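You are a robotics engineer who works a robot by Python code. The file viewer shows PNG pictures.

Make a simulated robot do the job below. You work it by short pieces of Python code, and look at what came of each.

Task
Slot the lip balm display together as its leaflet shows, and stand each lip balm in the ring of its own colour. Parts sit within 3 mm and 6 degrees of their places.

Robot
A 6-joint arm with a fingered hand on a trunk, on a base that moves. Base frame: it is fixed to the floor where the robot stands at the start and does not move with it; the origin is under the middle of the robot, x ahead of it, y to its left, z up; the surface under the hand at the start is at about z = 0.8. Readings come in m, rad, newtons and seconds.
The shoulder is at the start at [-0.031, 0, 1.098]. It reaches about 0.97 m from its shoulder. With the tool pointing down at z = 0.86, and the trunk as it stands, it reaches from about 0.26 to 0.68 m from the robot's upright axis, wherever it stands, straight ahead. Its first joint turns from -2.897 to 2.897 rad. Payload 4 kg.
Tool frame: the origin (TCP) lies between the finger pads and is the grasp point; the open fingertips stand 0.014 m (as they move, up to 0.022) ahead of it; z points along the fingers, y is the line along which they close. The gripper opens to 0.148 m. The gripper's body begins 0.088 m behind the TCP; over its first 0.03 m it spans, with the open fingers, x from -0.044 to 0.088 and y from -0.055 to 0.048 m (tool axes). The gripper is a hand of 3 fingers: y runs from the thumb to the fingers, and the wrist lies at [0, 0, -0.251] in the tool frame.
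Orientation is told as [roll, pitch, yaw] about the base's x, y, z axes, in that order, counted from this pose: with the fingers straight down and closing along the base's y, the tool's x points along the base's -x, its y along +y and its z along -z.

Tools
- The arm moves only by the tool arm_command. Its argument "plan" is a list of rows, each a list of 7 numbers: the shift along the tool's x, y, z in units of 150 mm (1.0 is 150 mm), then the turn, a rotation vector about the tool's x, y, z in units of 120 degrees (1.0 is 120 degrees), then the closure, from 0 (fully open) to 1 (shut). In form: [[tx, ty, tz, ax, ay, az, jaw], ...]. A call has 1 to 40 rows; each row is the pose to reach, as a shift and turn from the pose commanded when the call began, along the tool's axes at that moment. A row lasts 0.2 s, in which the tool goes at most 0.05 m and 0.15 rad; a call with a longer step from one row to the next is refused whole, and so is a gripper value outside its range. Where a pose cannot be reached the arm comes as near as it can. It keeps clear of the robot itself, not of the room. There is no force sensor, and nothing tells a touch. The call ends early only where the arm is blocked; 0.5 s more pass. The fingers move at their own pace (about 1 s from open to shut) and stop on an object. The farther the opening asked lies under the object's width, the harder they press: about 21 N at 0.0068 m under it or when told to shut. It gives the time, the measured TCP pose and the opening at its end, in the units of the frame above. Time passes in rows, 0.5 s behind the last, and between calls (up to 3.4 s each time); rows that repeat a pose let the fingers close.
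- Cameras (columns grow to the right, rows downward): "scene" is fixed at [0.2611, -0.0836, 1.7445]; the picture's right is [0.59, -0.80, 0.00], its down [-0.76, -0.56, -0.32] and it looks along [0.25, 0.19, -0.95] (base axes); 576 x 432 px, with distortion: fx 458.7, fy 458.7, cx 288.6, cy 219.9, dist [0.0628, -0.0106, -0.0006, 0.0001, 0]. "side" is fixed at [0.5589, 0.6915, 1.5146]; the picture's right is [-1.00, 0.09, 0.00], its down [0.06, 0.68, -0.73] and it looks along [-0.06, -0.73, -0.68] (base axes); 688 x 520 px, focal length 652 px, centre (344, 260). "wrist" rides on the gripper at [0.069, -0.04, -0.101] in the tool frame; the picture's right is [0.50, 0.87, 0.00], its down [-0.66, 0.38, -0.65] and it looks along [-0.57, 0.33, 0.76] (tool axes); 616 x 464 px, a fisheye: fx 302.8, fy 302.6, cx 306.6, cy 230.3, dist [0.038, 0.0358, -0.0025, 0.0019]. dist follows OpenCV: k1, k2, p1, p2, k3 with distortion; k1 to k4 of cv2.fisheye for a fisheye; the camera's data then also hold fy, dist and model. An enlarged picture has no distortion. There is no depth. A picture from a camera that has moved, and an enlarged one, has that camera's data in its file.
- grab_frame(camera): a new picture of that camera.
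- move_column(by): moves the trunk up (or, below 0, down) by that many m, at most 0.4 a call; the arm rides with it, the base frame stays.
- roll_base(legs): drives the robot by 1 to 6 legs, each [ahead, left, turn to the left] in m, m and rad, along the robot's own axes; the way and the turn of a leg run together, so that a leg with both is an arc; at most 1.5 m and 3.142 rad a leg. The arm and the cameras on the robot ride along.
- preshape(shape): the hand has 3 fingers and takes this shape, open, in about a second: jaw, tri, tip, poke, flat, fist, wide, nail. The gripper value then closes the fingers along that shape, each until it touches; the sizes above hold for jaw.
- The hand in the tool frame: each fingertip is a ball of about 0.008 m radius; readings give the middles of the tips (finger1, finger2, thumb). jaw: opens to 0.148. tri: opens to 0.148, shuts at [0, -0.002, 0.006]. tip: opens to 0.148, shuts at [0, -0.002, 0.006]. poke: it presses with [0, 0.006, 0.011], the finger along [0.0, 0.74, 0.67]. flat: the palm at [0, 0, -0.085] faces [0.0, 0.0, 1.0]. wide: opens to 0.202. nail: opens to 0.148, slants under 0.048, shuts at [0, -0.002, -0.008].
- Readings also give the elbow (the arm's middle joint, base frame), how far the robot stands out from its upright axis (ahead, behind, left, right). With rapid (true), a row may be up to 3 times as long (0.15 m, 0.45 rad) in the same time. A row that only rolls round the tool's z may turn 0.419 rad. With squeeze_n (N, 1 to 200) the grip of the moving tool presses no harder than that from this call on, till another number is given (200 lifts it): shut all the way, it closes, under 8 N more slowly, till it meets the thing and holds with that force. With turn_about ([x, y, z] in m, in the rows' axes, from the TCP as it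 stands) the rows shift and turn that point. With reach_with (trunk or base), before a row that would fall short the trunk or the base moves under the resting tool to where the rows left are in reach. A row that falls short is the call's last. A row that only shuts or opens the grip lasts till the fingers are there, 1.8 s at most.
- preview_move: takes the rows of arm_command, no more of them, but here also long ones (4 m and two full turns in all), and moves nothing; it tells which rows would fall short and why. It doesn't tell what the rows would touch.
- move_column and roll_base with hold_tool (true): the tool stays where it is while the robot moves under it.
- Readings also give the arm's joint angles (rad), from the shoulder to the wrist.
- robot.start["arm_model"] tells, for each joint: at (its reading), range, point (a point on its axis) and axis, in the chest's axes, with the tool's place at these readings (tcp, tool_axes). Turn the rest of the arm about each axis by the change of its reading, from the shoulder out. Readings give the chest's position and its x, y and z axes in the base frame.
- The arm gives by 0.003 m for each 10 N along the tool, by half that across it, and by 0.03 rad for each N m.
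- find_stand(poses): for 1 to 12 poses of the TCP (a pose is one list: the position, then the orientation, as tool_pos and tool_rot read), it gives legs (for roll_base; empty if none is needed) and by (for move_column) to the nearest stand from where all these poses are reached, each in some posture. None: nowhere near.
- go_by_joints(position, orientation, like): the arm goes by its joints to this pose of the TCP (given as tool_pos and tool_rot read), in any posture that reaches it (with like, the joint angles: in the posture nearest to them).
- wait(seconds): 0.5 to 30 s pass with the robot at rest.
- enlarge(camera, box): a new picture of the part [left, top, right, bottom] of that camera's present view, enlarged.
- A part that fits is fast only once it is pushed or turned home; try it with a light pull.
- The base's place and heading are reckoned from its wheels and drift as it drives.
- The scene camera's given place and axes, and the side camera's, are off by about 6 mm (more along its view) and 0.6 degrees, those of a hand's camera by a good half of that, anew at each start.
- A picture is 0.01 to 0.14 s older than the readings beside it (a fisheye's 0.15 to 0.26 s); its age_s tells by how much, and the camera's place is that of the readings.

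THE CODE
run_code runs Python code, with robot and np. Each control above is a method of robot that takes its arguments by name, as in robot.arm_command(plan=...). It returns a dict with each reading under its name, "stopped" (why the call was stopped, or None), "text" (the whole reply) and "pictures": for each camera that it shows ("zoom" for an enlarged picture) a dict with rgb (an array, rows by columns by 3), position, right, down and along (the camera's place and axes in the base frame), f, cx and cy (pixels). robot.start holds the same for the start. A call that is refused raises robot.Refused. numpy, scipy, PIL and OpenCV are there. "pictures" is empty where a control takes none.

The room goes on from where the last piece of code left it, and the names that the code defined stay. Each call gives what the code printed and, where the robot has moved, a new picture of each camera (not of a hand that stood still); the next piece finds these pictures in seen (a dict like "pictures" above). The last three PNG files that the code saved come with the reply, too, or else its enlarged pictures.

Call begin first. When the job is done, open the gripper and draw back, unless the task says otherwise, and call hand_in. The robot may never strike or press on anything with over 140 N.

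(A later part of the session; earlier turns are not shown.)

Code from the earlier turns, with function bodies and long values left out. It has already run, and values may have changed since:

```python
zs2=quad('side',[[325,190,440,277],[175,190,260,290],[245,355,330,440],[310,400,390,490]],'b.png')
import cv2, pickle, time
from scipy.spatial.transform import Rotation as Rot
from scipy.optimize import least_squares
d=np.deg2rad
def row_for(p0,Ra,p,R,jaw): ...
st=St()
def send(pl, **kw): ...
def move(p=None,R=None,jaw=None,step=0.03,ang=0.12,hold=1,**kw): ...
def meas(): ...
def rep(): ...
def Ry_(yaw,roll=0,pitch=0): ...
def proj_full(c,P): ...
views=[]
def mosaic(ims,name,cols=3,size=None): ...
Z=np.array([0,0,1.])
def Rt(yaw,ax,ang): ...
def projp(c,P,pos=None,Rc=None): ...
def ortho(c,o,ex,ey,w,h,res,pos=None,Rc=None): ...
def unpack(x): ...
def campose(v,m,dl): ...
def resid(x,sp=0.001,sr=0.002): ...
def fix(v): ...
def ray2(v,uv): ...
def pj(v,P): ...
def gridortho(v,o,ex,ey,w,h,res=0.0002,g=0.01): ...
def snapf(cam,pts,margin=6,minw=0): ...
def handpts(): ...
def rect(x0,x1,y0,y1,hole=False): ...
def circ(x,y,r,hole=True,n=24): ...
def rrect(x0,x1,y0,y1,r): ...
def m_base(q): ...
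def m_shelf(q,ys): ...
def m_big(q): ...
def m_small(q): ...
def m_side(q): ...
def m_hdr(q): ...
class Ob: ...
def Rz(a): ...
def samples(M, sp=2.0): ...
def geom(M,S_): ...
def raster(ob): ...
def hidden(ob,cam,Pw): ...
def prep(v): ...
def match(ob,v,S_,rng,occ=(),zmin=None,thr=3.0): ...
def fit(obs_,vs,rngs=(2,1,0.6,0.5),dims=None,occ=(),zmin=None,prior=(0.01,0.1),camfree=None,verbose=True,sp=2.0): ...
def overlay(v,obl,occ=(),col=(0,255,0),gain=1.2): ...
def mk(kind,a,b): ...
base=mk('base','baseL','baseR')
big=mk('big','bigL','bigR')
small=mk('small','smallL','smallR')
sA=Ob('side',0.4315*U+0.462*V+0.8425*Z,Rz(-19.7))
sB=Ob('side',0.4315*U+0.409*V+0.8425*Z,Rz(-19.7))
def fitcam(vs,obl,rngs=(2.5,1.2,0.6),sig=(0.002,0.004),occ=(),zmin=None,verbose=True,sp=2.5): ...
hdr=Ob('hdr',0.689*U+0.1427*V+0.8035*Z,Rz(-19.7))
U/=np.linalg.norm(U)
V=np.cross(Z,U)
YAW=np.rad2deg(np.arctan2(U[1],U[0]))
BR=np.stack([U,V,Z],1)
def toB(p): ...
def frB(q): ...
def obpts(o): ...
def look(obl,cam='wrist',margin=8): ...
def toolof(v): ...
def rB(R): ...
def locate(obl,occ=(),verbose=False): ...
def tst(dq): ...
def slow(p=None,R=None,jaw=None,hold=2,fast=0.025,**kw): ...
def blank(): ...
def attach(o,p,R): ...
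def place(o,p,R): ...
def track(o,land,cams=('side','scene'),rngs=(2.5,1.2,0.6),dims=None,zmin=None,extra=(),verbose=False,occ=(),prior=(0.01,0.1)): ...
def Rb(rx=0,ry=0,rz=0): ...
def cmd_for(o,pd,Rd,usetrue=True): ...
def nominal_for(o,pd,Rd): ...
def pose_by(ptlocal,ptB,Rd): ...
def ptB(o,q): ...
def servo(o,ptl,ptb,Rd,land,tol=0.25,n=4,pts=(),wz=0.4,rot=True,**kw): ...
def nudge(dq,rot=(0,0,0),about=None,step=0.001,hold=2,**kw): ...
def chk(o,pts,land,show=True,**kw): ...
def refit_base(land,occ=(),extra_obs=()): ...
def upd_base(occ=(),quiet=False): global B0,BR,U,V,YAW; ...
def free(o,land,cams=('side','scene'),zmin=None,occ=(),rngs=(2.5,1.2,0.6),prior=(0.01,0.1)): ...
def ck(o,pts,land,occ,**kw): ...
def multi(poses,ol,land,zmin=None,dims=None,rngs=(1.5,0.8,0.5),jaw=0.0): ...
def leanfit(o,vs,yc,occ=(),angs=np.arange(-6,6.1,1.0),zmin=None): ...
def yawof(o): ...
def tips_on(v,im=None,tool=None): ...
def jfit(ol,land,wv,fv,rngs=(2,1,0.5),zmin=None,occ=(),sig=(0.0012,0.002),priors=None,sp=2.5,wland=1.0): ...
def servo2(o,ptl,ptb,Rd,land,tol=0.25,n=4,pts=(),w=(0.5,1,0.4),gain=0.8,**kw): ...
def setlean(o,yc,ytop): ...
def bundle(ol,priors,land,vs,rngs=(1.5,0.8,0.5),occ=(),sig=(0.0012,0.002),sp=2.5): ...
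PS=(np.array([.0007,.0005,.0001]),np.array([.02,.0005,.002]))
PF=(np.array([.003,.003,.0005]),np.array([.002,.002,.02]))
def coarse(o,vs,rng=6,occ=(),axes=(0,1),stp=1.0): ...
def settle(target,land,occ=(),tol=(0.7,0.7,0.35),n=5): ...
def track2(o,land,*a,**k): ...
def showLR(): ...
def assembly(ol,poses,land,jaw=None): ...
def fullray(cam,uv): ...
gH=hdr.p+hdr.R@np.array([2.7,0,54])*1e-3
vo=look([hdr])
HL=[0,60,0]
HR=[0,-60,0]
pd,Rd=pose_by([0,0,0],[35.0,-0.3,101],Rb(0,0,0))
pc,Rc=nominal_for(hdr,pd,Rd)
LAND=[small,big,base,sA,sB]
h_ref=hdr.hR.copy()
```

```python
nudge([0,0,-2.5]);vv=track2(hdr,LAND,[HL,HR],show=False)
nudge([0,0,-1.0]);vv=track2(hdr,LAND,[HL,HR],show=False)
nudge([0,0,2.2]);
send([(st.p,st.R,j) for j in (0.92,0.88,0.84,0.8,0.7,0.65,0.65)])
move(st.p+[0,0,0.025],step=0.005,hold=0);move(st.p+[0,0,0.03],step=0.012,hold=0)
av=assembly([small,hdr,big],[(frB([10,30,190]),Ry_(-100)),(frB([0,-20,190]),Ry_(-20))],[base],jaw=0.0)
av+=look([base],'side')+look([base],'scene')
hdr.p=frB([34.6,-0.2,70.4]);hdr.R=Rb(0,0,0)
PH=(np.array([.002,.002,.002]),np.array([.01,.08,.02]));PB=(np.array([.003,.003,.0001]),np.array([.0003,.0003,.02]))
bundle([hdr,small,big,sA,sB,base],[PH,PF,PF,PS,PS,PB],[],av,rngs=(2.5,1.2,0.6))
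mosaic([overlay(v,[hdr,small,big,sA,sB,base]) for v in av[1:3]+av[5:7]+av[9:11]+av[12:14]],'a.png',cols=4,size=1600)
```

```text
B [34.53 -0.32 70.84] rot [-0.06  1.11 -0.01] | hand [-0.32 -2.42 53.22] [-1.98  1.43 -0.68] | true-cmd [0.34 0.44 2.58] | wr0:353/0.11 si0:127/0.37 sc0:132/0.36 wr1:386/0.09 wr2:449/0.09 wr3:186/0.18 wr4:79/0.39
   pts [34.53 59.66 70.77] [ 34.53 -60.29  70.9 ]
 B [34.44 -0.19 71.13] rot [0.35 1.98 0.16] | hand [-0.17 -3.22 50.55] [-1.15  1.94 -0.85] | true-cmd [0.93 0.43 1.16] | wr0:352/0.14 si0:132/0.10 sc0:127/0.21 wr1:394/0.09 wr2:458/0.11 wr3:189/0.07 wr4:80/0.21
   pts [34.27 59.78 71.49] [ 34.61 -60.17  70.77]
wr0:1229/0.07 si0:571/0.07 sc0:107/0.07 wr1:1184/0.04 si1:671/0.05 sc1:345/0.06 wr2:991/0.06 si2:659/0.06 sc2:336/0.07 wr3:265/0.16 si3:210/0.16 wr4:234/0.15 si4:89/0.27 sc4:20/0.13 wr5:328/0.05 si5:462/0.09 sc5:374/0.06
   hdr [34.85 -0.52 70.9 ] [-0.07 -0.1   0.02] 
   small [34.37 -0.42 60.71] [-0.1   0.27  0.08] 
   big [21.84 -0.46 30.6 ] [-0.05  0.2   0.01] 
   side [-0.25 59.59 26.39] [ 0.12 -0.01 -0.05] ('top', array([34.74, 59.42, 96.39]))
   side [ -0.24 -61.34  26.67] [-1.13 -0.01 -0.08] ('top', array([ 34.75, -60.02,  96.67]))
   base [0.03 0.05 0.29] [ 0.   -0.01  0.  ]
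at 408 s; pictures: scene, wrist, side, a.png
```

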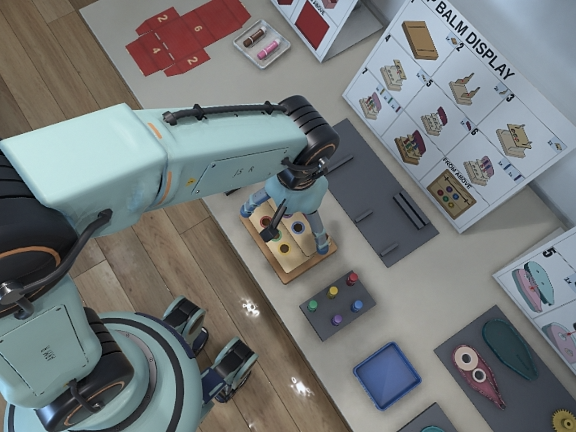

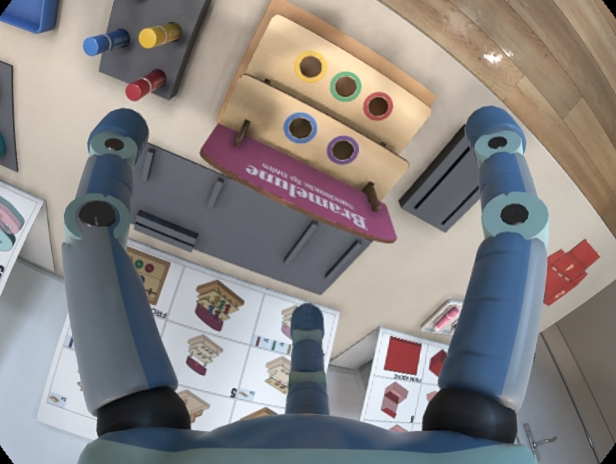

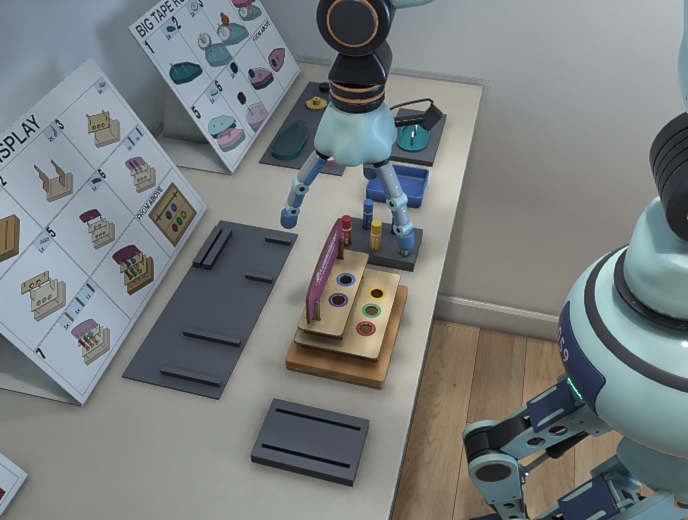

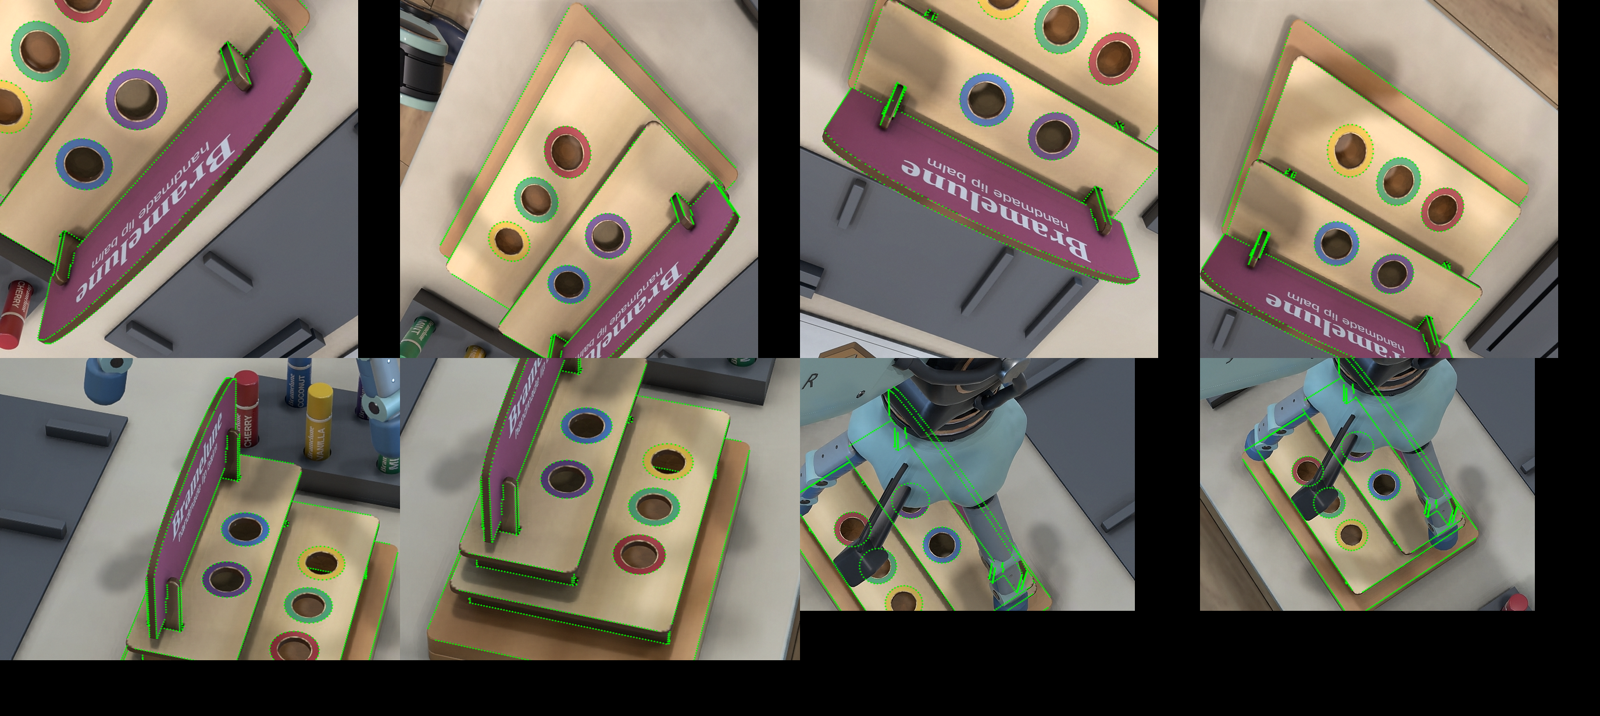

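```python
BALM=dict(R=7.9,L=67.,b0=19.0,b1=20.6)
class Cy:
    def __init__(s,name,top): s.name=name;s.p=np.array(top,float);s.a=np.array([0,0,1.]);s.kind='balm'
    def bottom(s): return s.p-s.a*BALM['L']*1e-3
    def tilt(s): return np.round(np.rad2deg(np.arcsin((s.a@BR)[:2])),2)
    def __repr__(s): return f"{s.name} top {np.round(toB(s.p),2)} bottom {np.round(toB(s.bottom()),2)} lean(u,v) {s.tilt()}"
HUE={'red':(177,9),'green':(74,14),'yellow':(23,7),'purple':(134,13),'blue':(107,8)}
def fingercaps(p,R,tips):
    caps=[]
    for t,az in zip(tips,(30,150,-90)):
        e=np.array([np.cos(d(az)),np.sin(d(az)),0]);r=np.hypot(t[0],t[1])*1e3;rs=[8,15,22.2,41,49.5,60.5,82]
        k=(np.interp(r,rs,[45,49.5,53.7,63.2,67,69,74]),np.interp(r,rs,[-38,-39.5,-41,-45,-47.5,-49,-50]))
        j=(np.interp(r,rs,[22,27.8,33.5,48.3,54.5,62.1,78]),np.interp(r,rs,[-11.5,-12.3,-13,-14,-15.5,-15.5,-16]))
        c_=(np.interp(r,rs,[11.5,18.5,25.5,43.7,51.5,61.7,83]),4.8);m_=(0.6*j[0]+0.4*c_[0],0.6*j[1]+0.4*c_[1])
        W=lambda q:p+R@((e*q[0]+np.array([0,0,q[1]]))*1e-3)
        caps+=[(W((36,-90)),W(k),0.0095),(W(k),W(j),0.009),(W(m_),W(c_),0.0103)]
    return caps
def handcaps(p,R,tips): return fingercaps(p,R,tips)+[(p+R@np.array([0,0,-0.125]),p+R@np.array([0,0,-0.13]),0.052),(p+R@np.array([0,0,-0.15]),p+R@np.array([0,0,-0.3]),0.042),(p+R@np.array([0.035,-0.02,-0.135]),p+R@np.array([0.075,-0.044,-0.11]),0.012)]
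def capshide(caps,cam,Pw,grow=0.001):
    h=np.zeros(len(Pw),bool);D_=Pw-cam;L=np.linalg.norm(D_,axis=1);D_=D_/L[:,None]
    for a,b,r in caps:
        for f in np.linspace(0,1,max(2,int(np.linalg.norm(b-a)/0.004))):
            c_=a+(b-a)*f-cam
            if np.linalg.norm(c_)<r+0.012: continue
            t=D_@c_;h|=(c_@c_-t*t<(r+grow)**2)&(t<L+r*0.3)&(t>0)
    return h
def cyl_pts(T,a,q,cam,spec):
    R_=q['R']*1e-3;w=cam-T;w=w-(w@a)*a;dist=np.linalg.norm(w);e1=w/dist;e2=np.cross(a,e1);ph=np.arccos(min(R_/dist,0.99))
    typ,s_=spec[:,0],spec[:,1]
    ang=np.where(typ==0,ph,np.where(typ==1,-ph,s_))
    dep=np.select([typ<=1,typ==2,typ==3,typ==4,typ==5],[s_,0.3,q['b0'],q['b1'],q['L']-0.3])*1e-3
    rr=np.where((typ==2)|(typ==5),R_-0.0003,R_)
    rad=np.cos(ang)[:,None]*e1+np.sin(ang)[:,None]*e2
    Pw=T-dep[:,None]*a+rr[:,None]*rad;tan=np.where((typ<=1)[:,None],a,np.cross(a,rad))
    inner=np.select([(typ<=1)[:,None],(typ==2)[:,None],(typ==3)[:,None],(typ==4)[:,None],(typ==5)[:,None]],[-rad,-rad,a+0*rad,-a+0*rad,a+0*rad])
    return Pw,tan,inner
SPEC=np.array([(t,s_) for t in(0,1) for s_ in np.arange(2,66,1.5) if not 17<s_<23]+[(2,a) for a in np.deg2rad(np.arange(100,261,10))]+[(t,a) for t in(3,4,5) for a in np.deg2rad(np.arange(-60,61,10))])
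def cylmatch(b,v,rng,occ,caps,zmin):
    prep(v)
    if 'hsv' not in v: v['hsv']=cv2.cvtColor(cv2.GaussianBlur(v['rgb'],(0,0),1.0),cv2.COLOR_RGB2HSV).astype(int)
    Pw,T,I=cyl_pts(b.p,b.a,BALM,v['pos'],SPEC);ok=Pw[:,2]>zmin
    for o in occ:
        if isinstance(o,Cy):
            if o is not b: ok&=~capshide([(o.p-o.a*0.005,o.bottom()+o.a*0.005,0.0085)],v['pos'],Pw)
        else: ok&=~hidden(o,v['pos'],Pw)
    if caps: ok&=~capshide(caps,v['pos'],Pw)
    uv=pj(v,Pw);t=pj(v,Pw+T*1e-3)-uv;t/=np.linalg.norm(t,axis=1,keepdims=True);n=np.c_[-t[:,1],t[:,0]];n*=np.sign(((pj(v,Pw+I*1e-3)-uv)*n).sum(1))[:,None]
    H,W=v['rgb'].shape[:2];ok&=(uv[:,0]>4)&(uv[:,0]<W-5)&(uv[:,1]>4)&(uv[:,1]<H-5)
    idx=np.nonzero(ok)[0]
    if len(idx)<4: return None
    uv,t,n=uv[idx],t[idx],n[idx];ppm=v['f']/((Pw[idx]-v['pos'])@v['Rc'][:,2])*1e-3
    rp=np.maximum(rng*ppm,2.0);K=int(np.ceil(rp.max()))+6;ss=np.arange(-K,K+.01,0.5);pr=0
    for dt in(-1.5,0,1.5):
        X=(uv[:,None,:]+ss[None,:,None]*n[:,None,:]+dt*t[:,None,:]).astype(np.float32);pr=pr+cv2.remap(v['lab'],X[...,0],X[...,1],cv2.INTER_LINEAR,borderMode=cv2.BORDER_REPLICATE)/3
    X=(uv[:,None,:]+(ss[None,:,None]+3)*n[:,None,:]);hs=v['hsv'][np.clip(np.round(X[...,1]),0,H-1).astype(int),np.clip(np.round(X[...,0]),0,W-1).astype(int)]
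    h0,dh=HUE[b.name];col=((np.abs((hs[...,0]-h0+90)%180-90)<=dh)&(hs[...,1]>(130 if b.name=='yellow' else 70)))[:,1:-1]
    g=np.linalg.norm(pr[:,2:]-pr[:,:-2],axis=2);s2=ss[1:-1];pk=np.zeros_like(g,bool);pk[:,1:-1]=(g[:,1:-1]>=g[:,:-2])&(g[:,1:-1]>g[:,2:])
    sc=np.where(pk&col&(np.abs(s2)[None]<=rp[:,None]),np.sqrt(g)*np.exp(-0.5*(s2[None]/rp[:,None])**2),0)
    j=np.clip(sc.argmax(1),1,g.shape[1]-2);r_=np.arange(len(j));gm=g[r_,j];den=g[r_,j-1]-2*gm+g[r_,j+1]
    off=s2[j]+0.5*np.clip(0.5*(g[r_,j-1]-g[r_,j+1])/np.where(den<0,den,-1),-1,1);good=(sc.max(1)>0)&(gm>4)
    return dict(v=v,spec=SPEC[idx][good],uv=(uv+off[:,None]*n)[good],n=n[good],ppm=ppm[good])
def cylfit(bl,vs,rngs=(2.5,1.2,0.6),occ=(),caps=None,zmin=0.0,dims=(),sig=(0.01,0.2),verbose=True):
    init=[(b.p.copy(),b.a.copy()) for b in bl]
    for rng in rngs:
        ms=[]
        for i,b in enumerate(bl):
            for v in vs:
                mm=cylmatch(b,v,rng,occ,caps if caps is not None else v.get('caps'),zmin)
                if mm and len(mm['uv'])>2: mm['i']=i;ms.append(mm)
        def f(x):
            q=dict(BALM)
            for j,n in enumerate(dims): q[n]+=x[5*len(bl)+j]
            ps=[]
            for i,b in enumerate(bl):
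                a=b.a+np.r_[x[5*i+3:5*i+5],0]*1e-2;ps.append((b.p+x[5*i:5*i+3]*1e-3,a/np.linalg.norm(a)))
            r=[((pj(mm['v'],cyl_pts(*ps[mm['i']],q,mm['v']['pos'],mm['spec'])[0])-mm['uv'])*mm['n']).sum(1)/mm['ppm']/(0.3*max(rng,0.5)) for mm in ms]
            for (p,a),(pi,ai) in zip(ps,init): r+=[(p-pi)/sig[0],(a-ai)/sig[1]]
            r.append(x[5*len(bl):]/3);f.ps,f.q=ps,q
            return np.concatenate(r)
        so=least_squares(f,np.zeros(5*len(bl)+len(dims)),loss='cauchy',max_nfev=15);f(so.x)
        for b,(p,a) in zip(bl,f.ps): b.p,b.a=p,a
        BALM.update(f.q)
    k=0;stat={}
    for mm in ms:
        n=len(mm['uv']);stat.setdefault(mm['v']['cam'][:2],[]).extend(np.abs(so.fun[k:k+n])*0.3*max(rng,0.5));k+=n
    s_=' '.join('%s:%d/%.2f'%(k,len(e),np.median(e)) for k,e in stat.items())
    if verbose:
        for b in bl: print('  ',b,'|',s_)
    return s_
def cyover(v,bl,im=None,zmin=0):
    im=np.clip(v['rgb']*1.15,0,255).astype(np.uint8) if im is None else im
    for b in bl:
        Pw=cyl_pts(b.p,b.a,BALM,v['pos'],SPEC)[0]
        for u_ in pj(v,Pw[Pw[:,2]>zmin]):
            if np.abs(u_).max()<3000: cv2.circle(im,(int(u_[0]*16),int(u_[1]*16)),14,(255,255,255) if b.name=='green' else (0,255,0),-1,cv2.LINE_AA,4)
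    return im
tops={'red':(0.4828,-0.0846),'green':(0.3921,-0.0526),'yellow':(0.4372,-0.0688),'blue':(0.4435,-0.122),'purple':(0.3986,-0.1058)}
balms={n:Cy(n,[x,y,0.8708]) for n,(x,y) in tops.items()}
bv=[v for v in views if v['roi']=='balms']
for v in bv:
    if v['cam']=='wrist': v['caps']=fingercaps(*toolof(v),v['tips'])
z0=zs2[0];fix(z0);bv.append(z0)
cylfit(list(balms.values()),bv,occ=list(balms.values()),zmin=0.826,rngs=(2,1))
cylfit(list(balms.values()),bv,occ=list(balms.values()),zmin=0.826,rngs=(1.5,1,0.6),dims=('R','b0','b1'));print(BALM)
mosaic([cyover(v,balms.values(),zmin=0.82) for v in bv],'a.png',cols=3,size=1500)
```

```text
red top [  47.17 -161.24   52.4 ] bottom [  47.44 -161.13  -14.6 ] lean(u,v) [-0.23 -0.1 ] | sc:414/0.22 si:901/0.15 wr:1981/0.16
   green top [ -48.78 -160.79   52.46] bottom [ -48.93 -161.45  -14.53] lean(u,v) [0.13 0.57] | sc:414/0.22 si:901/0.15 wr:1981/0.16
   yellow top [  -0.83 -161.01   52.48] bottom [  -0.58 -160.93  -14.52] lean(u,v) [-0.22 -0.07] | sc:414/0.22 si:901/0.15 wr:1981/0.16
   blue top [  23.02 -209.15   52.46] bottom [  23.14 -209.36  -14.54] lean(u,v) [-0.1   0.18] | sc:414/0.22 si:901/0.15 wr:1981/0.16
   purple top [ -25.06 -208.63   52.5 ] bottom [ -24.65 -210.76  -14.46] lean(u,v) [-0.35  1.82] | sc:414/0.22 si:901/0.15 wr:1981/0.16
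   red top [  47.19 -161.24   52.12] bottom [  47.33 -160.97  -14.88] lean(u,v) [-0.12 -0.23] | sc:400/0.18 si:910/0.09 wr:1942/0.11
   green top [ -48.77 -160.73   52.15] bottom [ -48.94 -161.33  -14.84] lean(u,v) [0.14 0.51] | sc:400/0.18 si:910/0.09 wr:1942/0.11
   yellow top [  -0.83 -161.04   52.16] bottom [  -0.59 -160.54  -14.84] lean(u,v) [-0.2  -0.43] | sc:400/0.18 si:910/0.09 wr:1942/0.11
   blue top [  23.04 -209.16   52.14] bottom [  23.09 -209.24  -14.86] lean(u,v) [-0.05  0.07] | sc:400/0.18 si:910/0.09 wr:1942/0.11
   purple top [ -25.07 -208.64   52.23] bottom [ -24.66 -210.61  -14.74] lean(u,v) [-0.35  1.68] | sc:400/0.18 si:910/0.09 wr:1942/0.11
{'R': np.float64(7.882746452925891), 'L': 67.0, 'b0': np.float64(17.913723451183213), 'b1': np.float64(20.29574145827889)}
at 408 s; pictures: a.png
```

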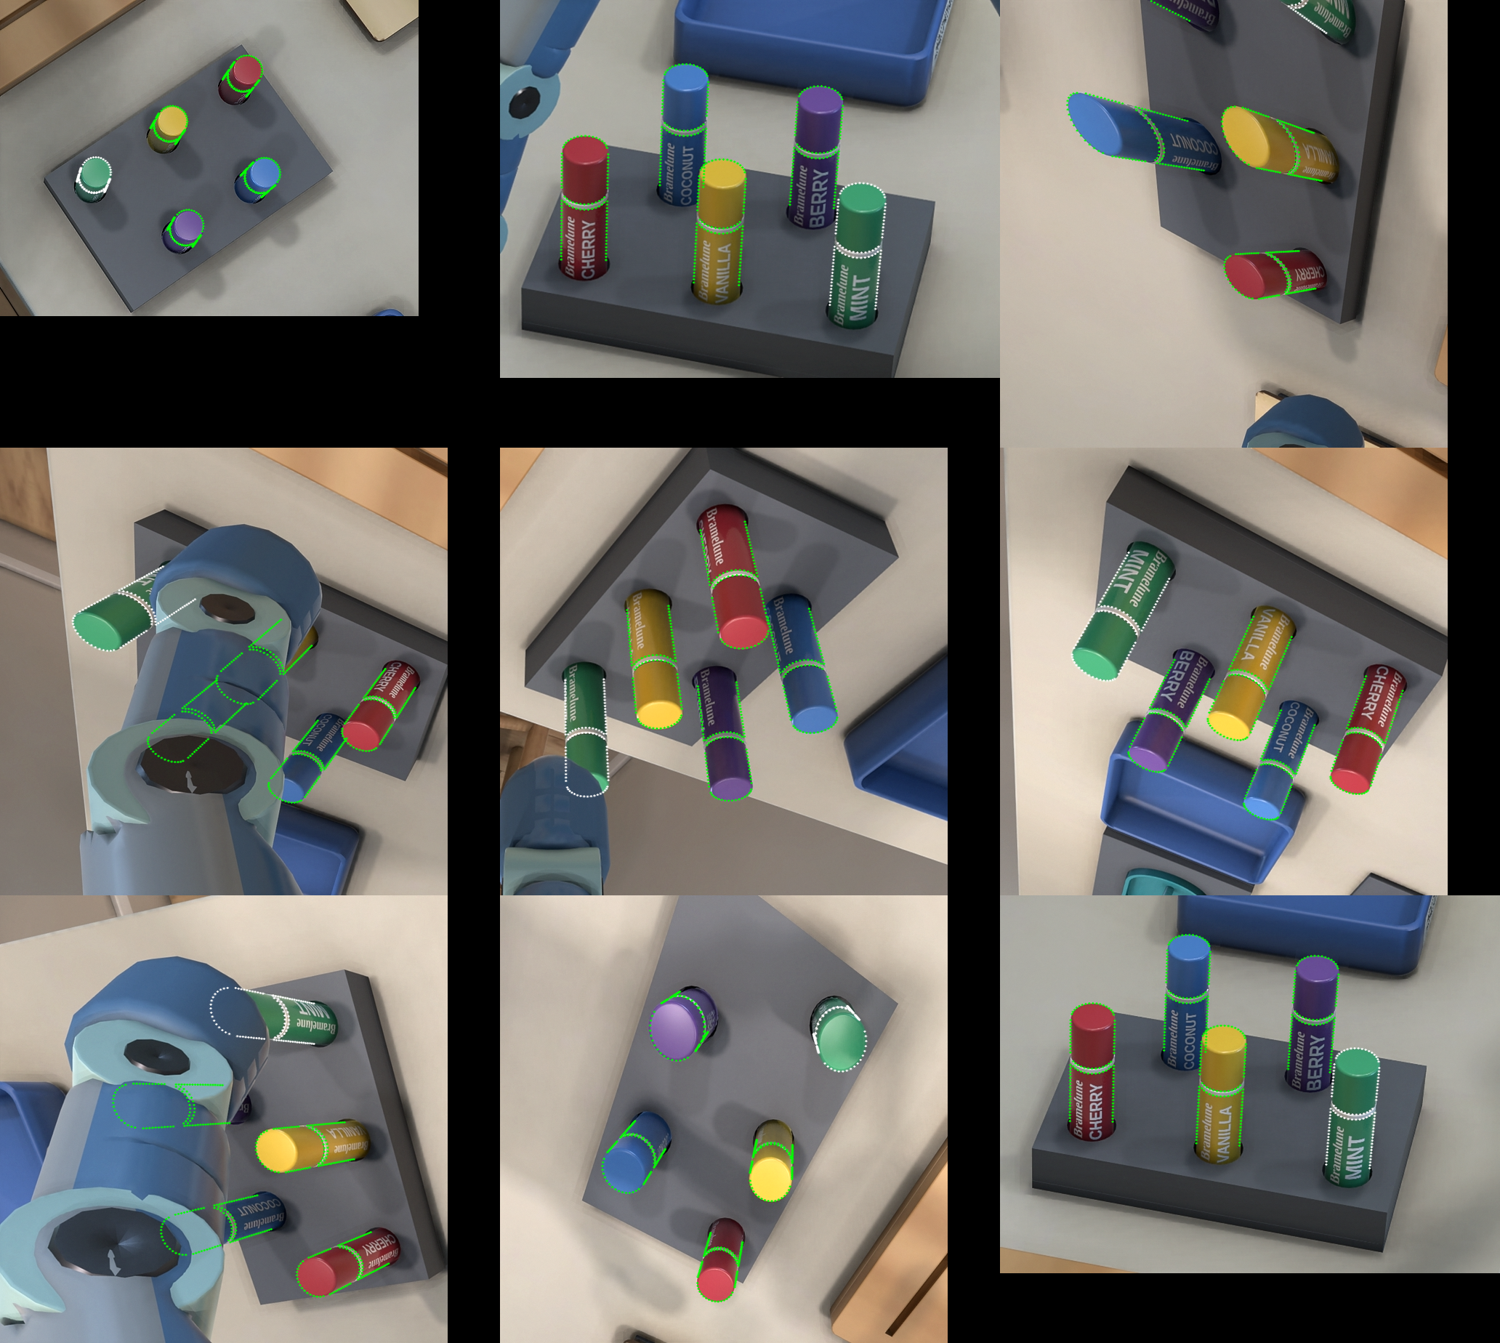

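```python
from scipy.spatial import cKDTree
BALM['R']=7.95
balms['purple'].p=frB([-25.0,-209.0,52.2]);
for b in balms.values(): b.a=np.array([0,0,1.])
def cloud(o):
    if isinstance(o,Cy):
        e1=np.cross(o.a,V);e1/=np.linalg.norm(e1);e2=np.cross(o.a,e1)
        return np.array([o.p-o.a*s_*1e-3+r*(e1*np.cos(t)+e2*np.sin(t)) for s_,r in [(0,0.002),(0,0.005)]+[(s_,0.008) for s_ in np.arange(0,67,1.5)] for t in np.arange(0,6.28,0.2)])
    im,M=raster(o);im=cv2.dilate(im,np.ones((4,4),np.uint8));ys,xs=np.nonzero(im[::5,::5]);ab=np.c_[xs,ys]-120.
    return np.concatenate([np.c_[ab,np.full(len(ab),cc)] for cc in (M['c'][0],np.mean(M['c']),M['c'][1])])@M['ax'].T*1e-3@o.R.T+o.p
def tipsr(r): return np.array([[.866*r,.5*r,6],[-.866*r,.5*r,6],[0,-r,6]])*1e-3
def clearance(tree,p,R,r):
    best=1
    for a,b,rad in handcaps(p,R,tipsr(r)):
        pts=a+(b-a)*np.linspace(0,1,12)[:,None];best=min(best,tree.query(pts)[0].min()-rad)
    return best*1e3
def grasp_pose(top,R,s_): return top-Z*s_*1e-3-R[:,2]*0.006,R
HOLE={'purple':small.p+small.R@np.array([-22.84,20,0])*1e-3,'blue':small.p+small.R@np.array([-22.84,-20,0])*1e-3,
      'red':big.p+big.R@np.array([-52.2,34,0])*1e-3,'green':big.p+big.R@np.array([-52.2,0,0])*1e-3,'yellow':big.p+big.R@np.array([-52.2,-34,0])*1e-3}
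FLOOR={'purple':30.6,'blue':30.6,'red':0.2,'green':0.2,'yellow':0.2}
def seat(n): q_=toB(HOLE[n]);return frB([q_[0],q_[1],FLOOR[n]+67])
disp=np.concatenate([cloud(o) for o in(hdr,small,big,sA,sB,base)])
def treefor(placed): return cKDTree(np.concatenate([disp]+[cloud(Cy(n,seat(n))) for n in placed]))
def treepick(n,left): return cKDTree(np.concatenate([disp]+[cloud(balms[k]) for k in left if k!=n]))
for n,placed,left in [('purple',[],list(balms)),('blue',['purple'],['red','green','yellow'])]:
    t1=treefor(placed);t2=treepick(n,left)
    for tilt in (10,14,18,22,26,30):
        R=Rt(YAW-90,V,-tilt)
        print(n,tilt,[(s_,r,round(clearance(t1,*grasp_pose(seat(n),R,s_),r),1)) for s_ in(7,10) for r in(15.3,19)],'pick',round(clearance(t2,*grasp_pose(balms[n].p,R,9),22),1))
```

```text
purple 10 [(7, 15.3, np.float64(-2.9)), (7, 19, np.float64(-3.6)), (10, 15.3, np.float64(-3.5)), (10, 19, np.float64(-4.1))] pick 7.2
purple 14 [(7, 15.3, np.float64(0.3)), (7, 19, np.float64(-0.6)), (10, 15.3, np.float64(-0.1)), (10, 19, np.float64(-0.9))] pick 8.0
purple 18 [(7, 15.3, np.float64(2.5)), (7, 19, np.float64(0.8)), (10, 15.3, np.float64(2.6)), (10, 19, np.float64(0.8))] pick 8.6
purple 22 [(7, 15.3, np.float64(2.9)), (7, 19, np.float64(1.2)), (10, 15.3, np.float64(2.9)), (10, 19, np.float64(1.2))] pick 9.3
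purple 26 [(7, 15.3, np.float64(3.2)), (7, 19, np.float64(1.6)), (10, 15.3, np.float64(3.2)), (10, 19, np.float64(1.6))] pick 9.9
purple 30 [(7, 15.3, np.float64(3.6)), (7, 19, np.float64(2.0)), (10, 15.3, np.float64(3.6)), (10, 19, np.float64(2.0))] pick 10.5
blue 10 [(7, 15.3, np.float64(-2.9)), (7, 19, np.float64(-3.7)), (10, 15.3, np.float64(-3.6)), (10, 19, np.float64(-4.2))] pick 7.2
blue 14 [(7, 15.3, np.float64(0.3)), (7, 19, np.float64(-0.7)), (10, 15.3, np.float64(-0.1)), (10, 19, np.float64(-1.0))] pick 7.9
blue 18 [(7, 15.3, np.float64(2.5)), (7, 19, np.float64(0.8)), (10, 15.3, np.float64(2.5)), (10, 19, np.float64(0.8))] pick 8.6
blue 22 [(7, 15.3, np.float64(2.8)), (7, 19, np.float64(1.1)), (10, 15.3, np.float64(2.8)), (10, 19, np.float64(1.1))] pick 9.3
blue 26 [(7, 15.3, np.float64(3.1)), (7, 19, np.float64(1.5)), (10, 15.3, np.float64(2.9)), (10, 19, np.float64(1.3))] pick 9.9
blue 30 [(7, 15.3, np.float64(3.5)), (7, 19, np.float64(2.0)), (10, 15.3, np.float64(2.7)), (10, 19, np.float64(1.2))] pick 10.5
at 408 s; pictures: none, as the robot has not moved
```

```python
def cypts(b,m=0.012): return np.array([c_+np.array([x,y,z])*m for c_ in(b.p,b.bottom()) for x in(-1,1) for y in(-1,1) for z in(-.3,.3)])
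def cattach(b,p,R): b.hp=R.T@(b.p-p);b.ha=R.T@b.a
def cplace(b,p,R): b.p=p+R@b.hp;b.a=R@b.ha
DISP=[hdr,small,big,sA,sB,base]
def ctrack(b,land=(),zmin=0.0,held=True,rngs=(2.5,1.2,0.6),show=True,dims=(),extra=()):
    if held: cplace(b,*meas())
    vo=look([cypts(b)]+list(extra));others=[x for x in balms.values() if x is not b]
    if land:
        vs=look(land[:2]);fitcam(vo+vs,land,occ=[x for x in DISP if x not in land],verbose=False)
    p,R=toolof(vo[0])
    if held: cplace(b,p,R)
    fo=look([cypts(b)],'side',4)+look([cypts(b)],'scene',4);tips=np.array(st.r['fingertips'])
    for v in vo: v['caps']=fingercaps(p,R,tips)
    for v in fo: v['caps']=handcaps(p,R,tips)
    s_=cylfit([b],vo+fo,occ=DISP+others,zmin=zmin,rngs=rngs,verbose=False,dims=dims)
    cattach(b,p,R);ctrack.tool=(p,R);ctrack.vs=vo+fo
    print(' ',b,'| hand',np.round(b.hp*1e3,1),np.round(np.rad2deg(np.arcsin(b.ha[:2])),1),'| true-cmd',np.round(toB(p)-toB(st.p),1),s_)
    if show: mosaic([cyover(v,[b],overlay(v,list(land)[:2],[x for x in DISP if x not in list(land)[:2]])) for v in vo+fo],'a.png',cols=3,size=1500)
def pick(n,R,s_=9,force=6):
    b=balms[n];pg,_=grasp_pose(b.p,R,s_)
    zs_=max(st.p[2],0.985)
    if st.p[2]<zs_-0.001: move([st.p[0],st.p[1],zs_],step=0.02,hold=0)
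    move([pg[0],pg[1],zs_],R,jaw=0.74,step=0.025,hold=0)
    slow(pg+[0,0,0.02]);ctrack(b,held=False,zmin=0.826,show=False)
    pg,_=grasp_pose(b.p,R,s_);slow(pg)
    for i in range(3):
        ctrack(b,held=False,zmin=0.826,show=False,rngs=(1.5,0.8));p,_=ctrack.tool;e=(p-grasp_pose(b.p,R,s_)[0])@BR*1e3
        if np.abs(e*[1,1,0.6]).max()<0.6: break
        nudge(-e*0.8)
    send([(st.p,st.R,j) for j in (0.8,0.84,0.88,0.92,0.95,0.95,0.95)],squeeze_n=force);print(st.r['fingertips'],st.r['finger_gap'])
    ctrack(b,held=False,zmin=0.826)
RU=Rt(YAW-90,V,-19)
print(robot.preview_move(plan=[row_for(st.p,st.R,grasp_pose(balms['purple'].p,RU,9)[0]+[0,0,0.12],RU,0.7),row_for(st.p,st.R,grasp_pose(balms['purple'].p,RU,9)[0],RU,0.7)])['text'])
pick('purple',RU);rep()
```

```text
every row is in reach
fingertips at the last pose, as now bent (base frame): [[0.458, -0.052, 0.876], [0.411, -0.186, 0.876], [0.325, -0.081, 0.836]]
  purple top [ -24.27 -210.4    51.11] bottom [ -25.3  -210.74  -15.88] lean(u,v) [0.88 0.29] | hand [-0.5 -3.1 18.9] [ 0.3 19.8] | true-cmd [-0.5 -0.9  1.1] wr:67/0.11 si:59/0.14
  purple top [ -24.69 -208.84   52.25] bottom [ -24.67 -210.69  -14.72] lean(u,v) [-0.02  1.57] | hand [ 1.4  2.6 -3.1] [ 1.6 19. ] | true-cmd [0.1 0.2 0.7] wr:63/0.16 si:62/0.25
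  purple top [ -24.73 -209.69   51.32] bottom [ -24.68 -212.01  -15.64] lean(u,v) [-0.04  1.98] | hand [-0.4  2.6 -0.6] [ 2.  18.9] | true-cmd [-0.4 -0.   1.7] wr:60/0.13 si:57/0.15
  purple top [ -24.87 -209.11   51.82] bottom [ -24.54 -211.34  -15.14] lean(u,v) [-0.28  1.9 ] | hand [ 0.9  3.1 -4.5] [ 1.9 18.7] | true-cmd [ 0.  -0.4 -0.1] wr:62/0.12 si:59/0.15
[[0.0132, 0.0063, 0.0038], [-0.0115, 0.0061, 0.005], [-0.0009, -0.0152, 0.0049]] 0.0187
  purple top [ -25.54 -206.5    52.82] bottom [ -23.13 -210.6   -14.01] lean(u,v) [-2.06  3.51] | hand [ 0.4  3.3 -3.7] [ 3.4 16.9] | true-cmd [-0.7  2.   0.1] wr:43/0.13 si:43/0.22
t 421.7 cmd [ 0.397  -0.1053  0.867 ] [  19.       -0.     -109.4766] err mm [-0.4  0.2 -0.4] deg [-0.13 -0.04  0.04] gap 0.0187 chestz 1.1023
at 422 s; pictures: scene, wrist, side, a.png
```

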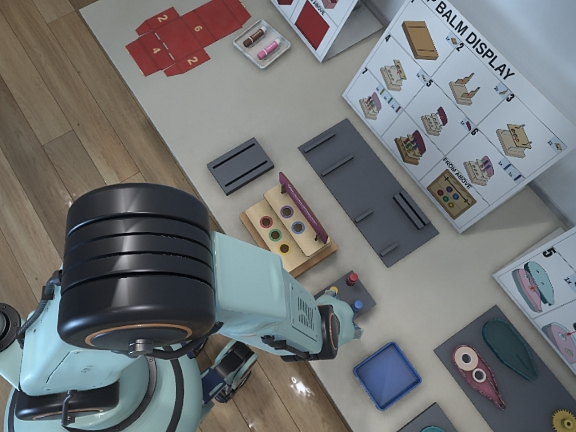

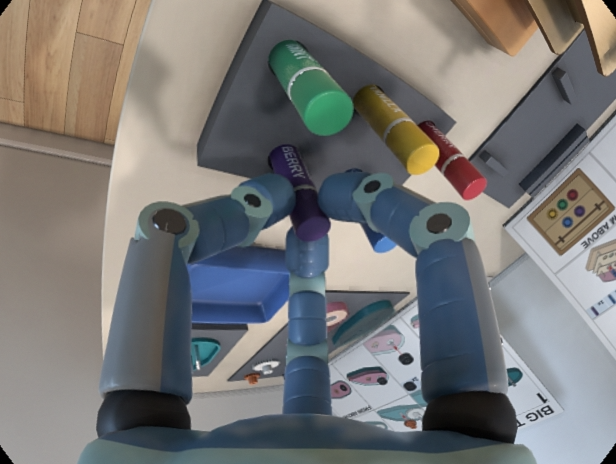

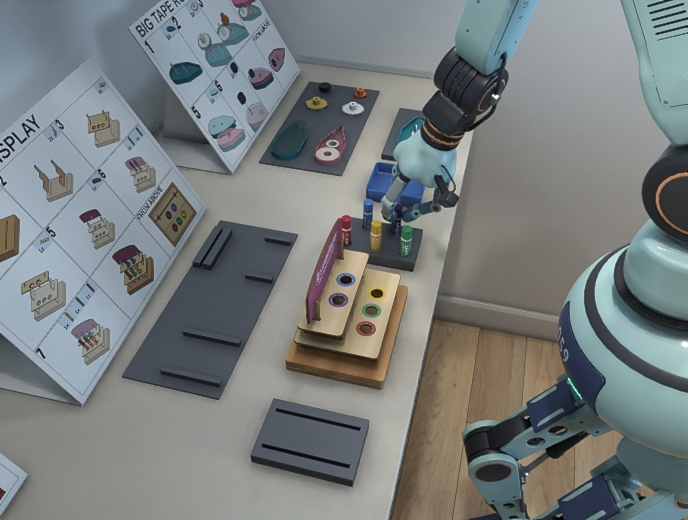

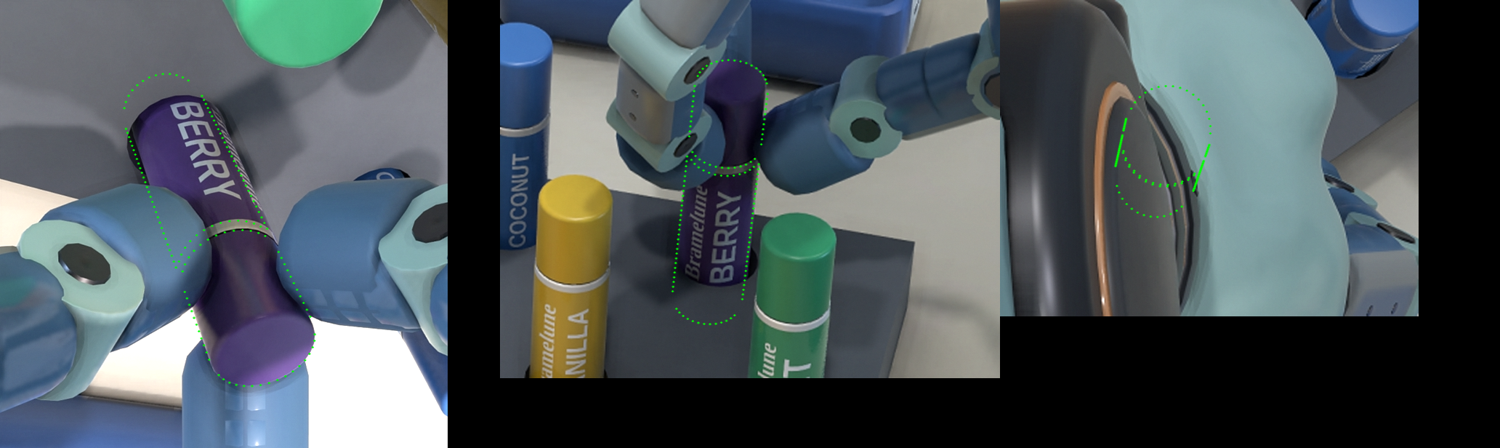

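```python
b=balms['purple']
move(st.p+[0,0,0.022],step=0.002,hold=0);slow(st.p+[0,0,0.008])
ctrack(b,zmin=0.0,rngs=(4,2.5,1.2,0.6));move(hold=8);ctrack(b,zmin=0.0,dims=('L',));print(BALM,st.r['fingertips'])
```

```text
purple top [ -26.49 -202.65   87.25] bottom [ -20.34 -211.88   21.17] lean(u,v) [-5.27  7.92] | hand [ 4.4  2.6 -7.7] [ 7.9 13.6] | true-cmd [0.3 1.8 1. ] wr:39/0.17 si:37/0.11
  purple top [ -25.51 -207.04   84.85] bottom [ -23.08 -206.82   27.79] lean(u,v) [-2.44 -0.21] | hand [ 0.   2.7 -5.2] [-0.3 16.6] | true-cmd [0.4 1.8 0.8] wr:55/0.33 si:51/0.12
{'R': 7.95, 'L': np.float64(57.11443702542853), 'b0': np.float64(17.913723451183213), 'b1': np.float64(20.29574145827889)} [[0.0132, 0.0063, 0.0038], [-0.0115, 0.0061, 0.005], [-0.0009, -0.0152, 0.0049]]
at 427 s; pictures: scene, wrist, side, a.png
```

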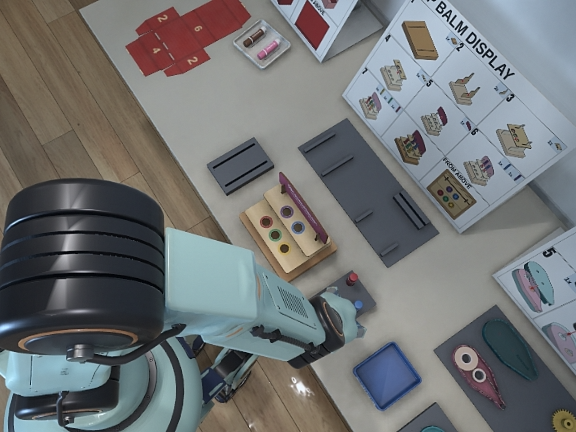

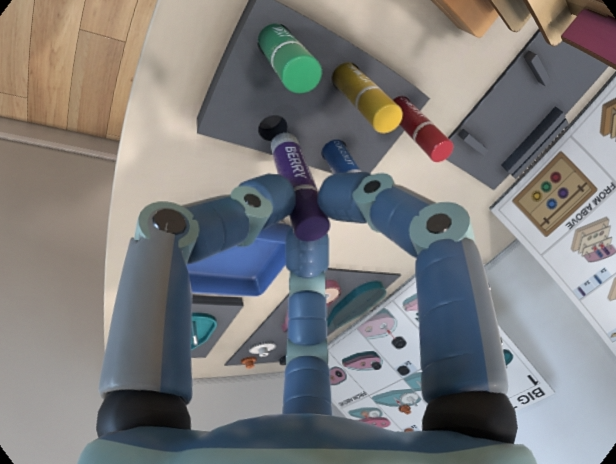

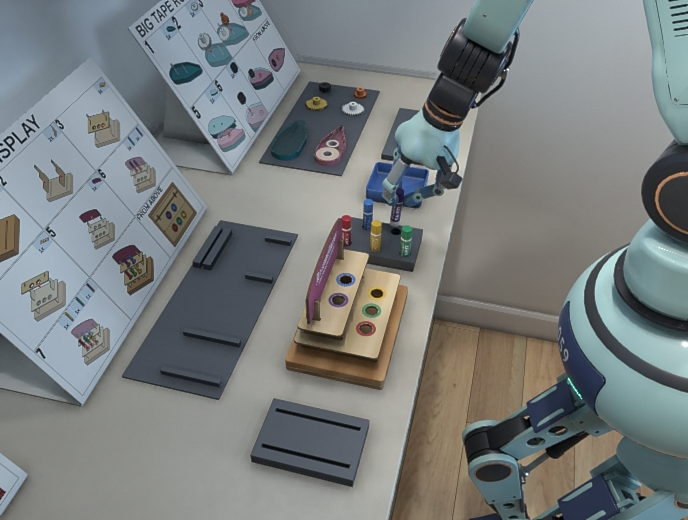

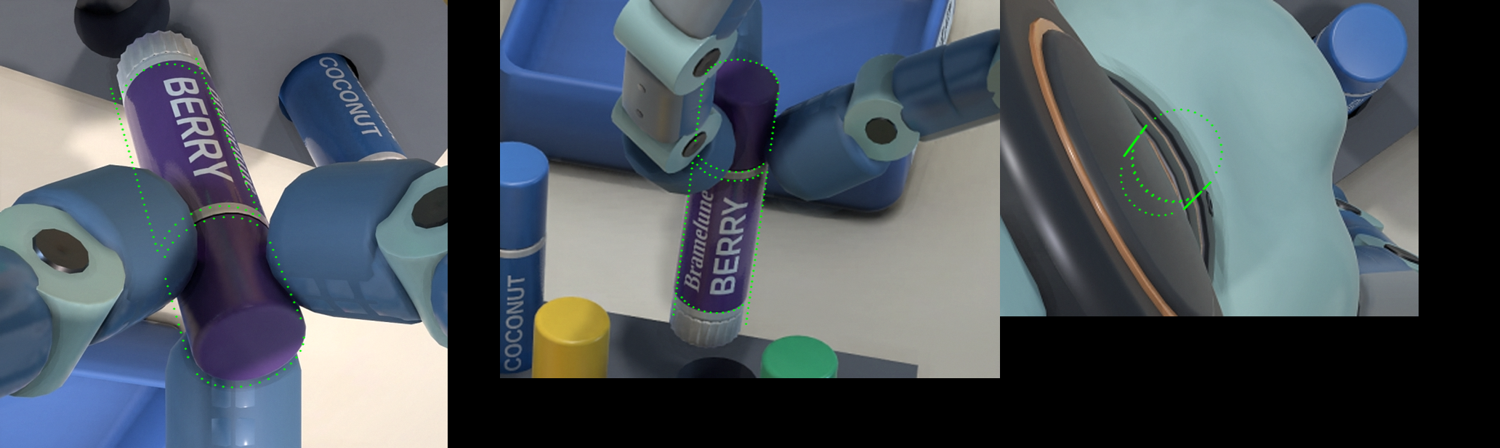

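```python
BALM.update(L=67.0,lab=58.0)
def cyl_pts(T,a,q,cam,spec):
    R_=q['R']*1e-3;w=cam-T;w=w-(w@a)*a;dist=np.linalg.norm(w);e1=w/dist;e2=np.cross(a,e1);ph=np.arccos(min(R_/dist,0.99))
    typ,s_=spec[:,0],spec[:,1]
    ang=np.where(typ==0,ph,np.where(typ==1,-ph,s_))
    dep=np.select([typ<=1,typ==2,typ==3,typ==4,typ==5],[s_,0.3,q['b0'],q['b1'],q['lab']])*1e-3
    rr=np.where((typ==2),R_-0.0003,R_)
    rad=np.cos(ang)[:,None]*e1+np.sin(ang)[:,None]*e2
    Pw=T-dep[:,None]*a+rr[:,None]*rad;tan=np.where((typ<=1)[:,None],a,np.cross(a,rad))
    inner=np.select([(typ<=1)[:,None],(typ==2)[:,None],(typ==3)[:,None],(typ==4)[:,None],(typ==5)[:,None]],[-rad,-rad,a+0*rad,-a+0*rad,a+0*rad])
    return Pw,tan,inner
SPEC=np.array([(t,s_) for t in(0,1) for s_ in np.arange(2,56.6,1.2) if not 17<s_<22]+[(2,a) for a in np.deg2rad(np.arange(100,261,8))]+[(t,a) for t in(3,4,5) for a in np.deg2rad(np.arange(-64,65,8))])
_cs=capshide
def capshide(caps,cam,Pw,grow=0.0003): return _cs(caps,cam,Pw,grow)
b.hp=np.array([0.4,3.0,-4.5])*1e-3;b.ha=np.array([np.sin(d(3)),np.sin(d(16.5)),-1]);b.ha[2]=-np.sqrt(1-b.ha[0]**2-b.ha[1]**2)
ctrack(b,rngs=(2,1.2,0.6),dims=('lab',),show=False);print(BALM)
def balm_cmd(b,bottom,nominal=True):
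    """tool pose that puts the balm upright with its foot at 'bottom' (least turn from the present command)"""
    if nominal: a=st.R@b.ha;T=st.p+st.R@b.hp
    else: a,T=b.a,b.p
    ax=np.cross(a,Z);dR=Rot.from_rotvec(ax/max(np.linalg.norm(ax),1e-9)*np.arccos(np.clip(a@Z,-1,1))).as_matrix()
    return bottom+Z*BALM['L']*1e-3+dR@(st.p-T),dR@st.R
pc,Rc=balm_cmd(b,HOLE['purple']+Z*0.012)
move([st.p[0],st.p[1],pc[2]+0.012],step=0.015,hold=0)
mid=pc+Z*0.012-U*0.025
move(mid,Rc,step=0.015,hold=0);slow(pc);rep()
ctrack(b,[small,big,hdr],rngs=(2.5,1.5,0.8,0.5));print('hole',toB(HOLE['purple']))
```

```text
purple top [ -25.94 -206.13   84.99] bottom [ -22.57 -207.03   18.08] lean(u,v) [-2.88  0.77] | hand [ 0.9  2.4 -5.5] [ 0.7 16.1] | true-cmd [0.4 1.8 0.8] wr:73/0.21 si:67/0.32
{'R': 7.95, 'L': 67.0, 'b0': np.float64(17.913723451183213), 'b1': np.float64(20.29574145827889), 'lab': np.float64(56.650084970134834)}
t 434.2 cmd [0.5082 0.0968 0.9526] [  16.1134    0.7352 -109.4952] err mm [ 0.5 -0.8 -0. ] deg [0.09 0.04 0.12] gap 0.0187 chestz 1.1023
  purple top [ 11.81  17.27 136.79] bottom [ 9.77 18.29 69.83] lean(u,v) [ 1.74 -0.88] | hand [-1.4  3.1 -2.8] [-0.1 17.7] | true-cmd [-1.1 -0.  -0.6] wr:42/0.20 si:56/0.13
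hole [11.5001 19.5518 60.7824]
at 434 s; pictures: scene, wrist, side, a.png
```

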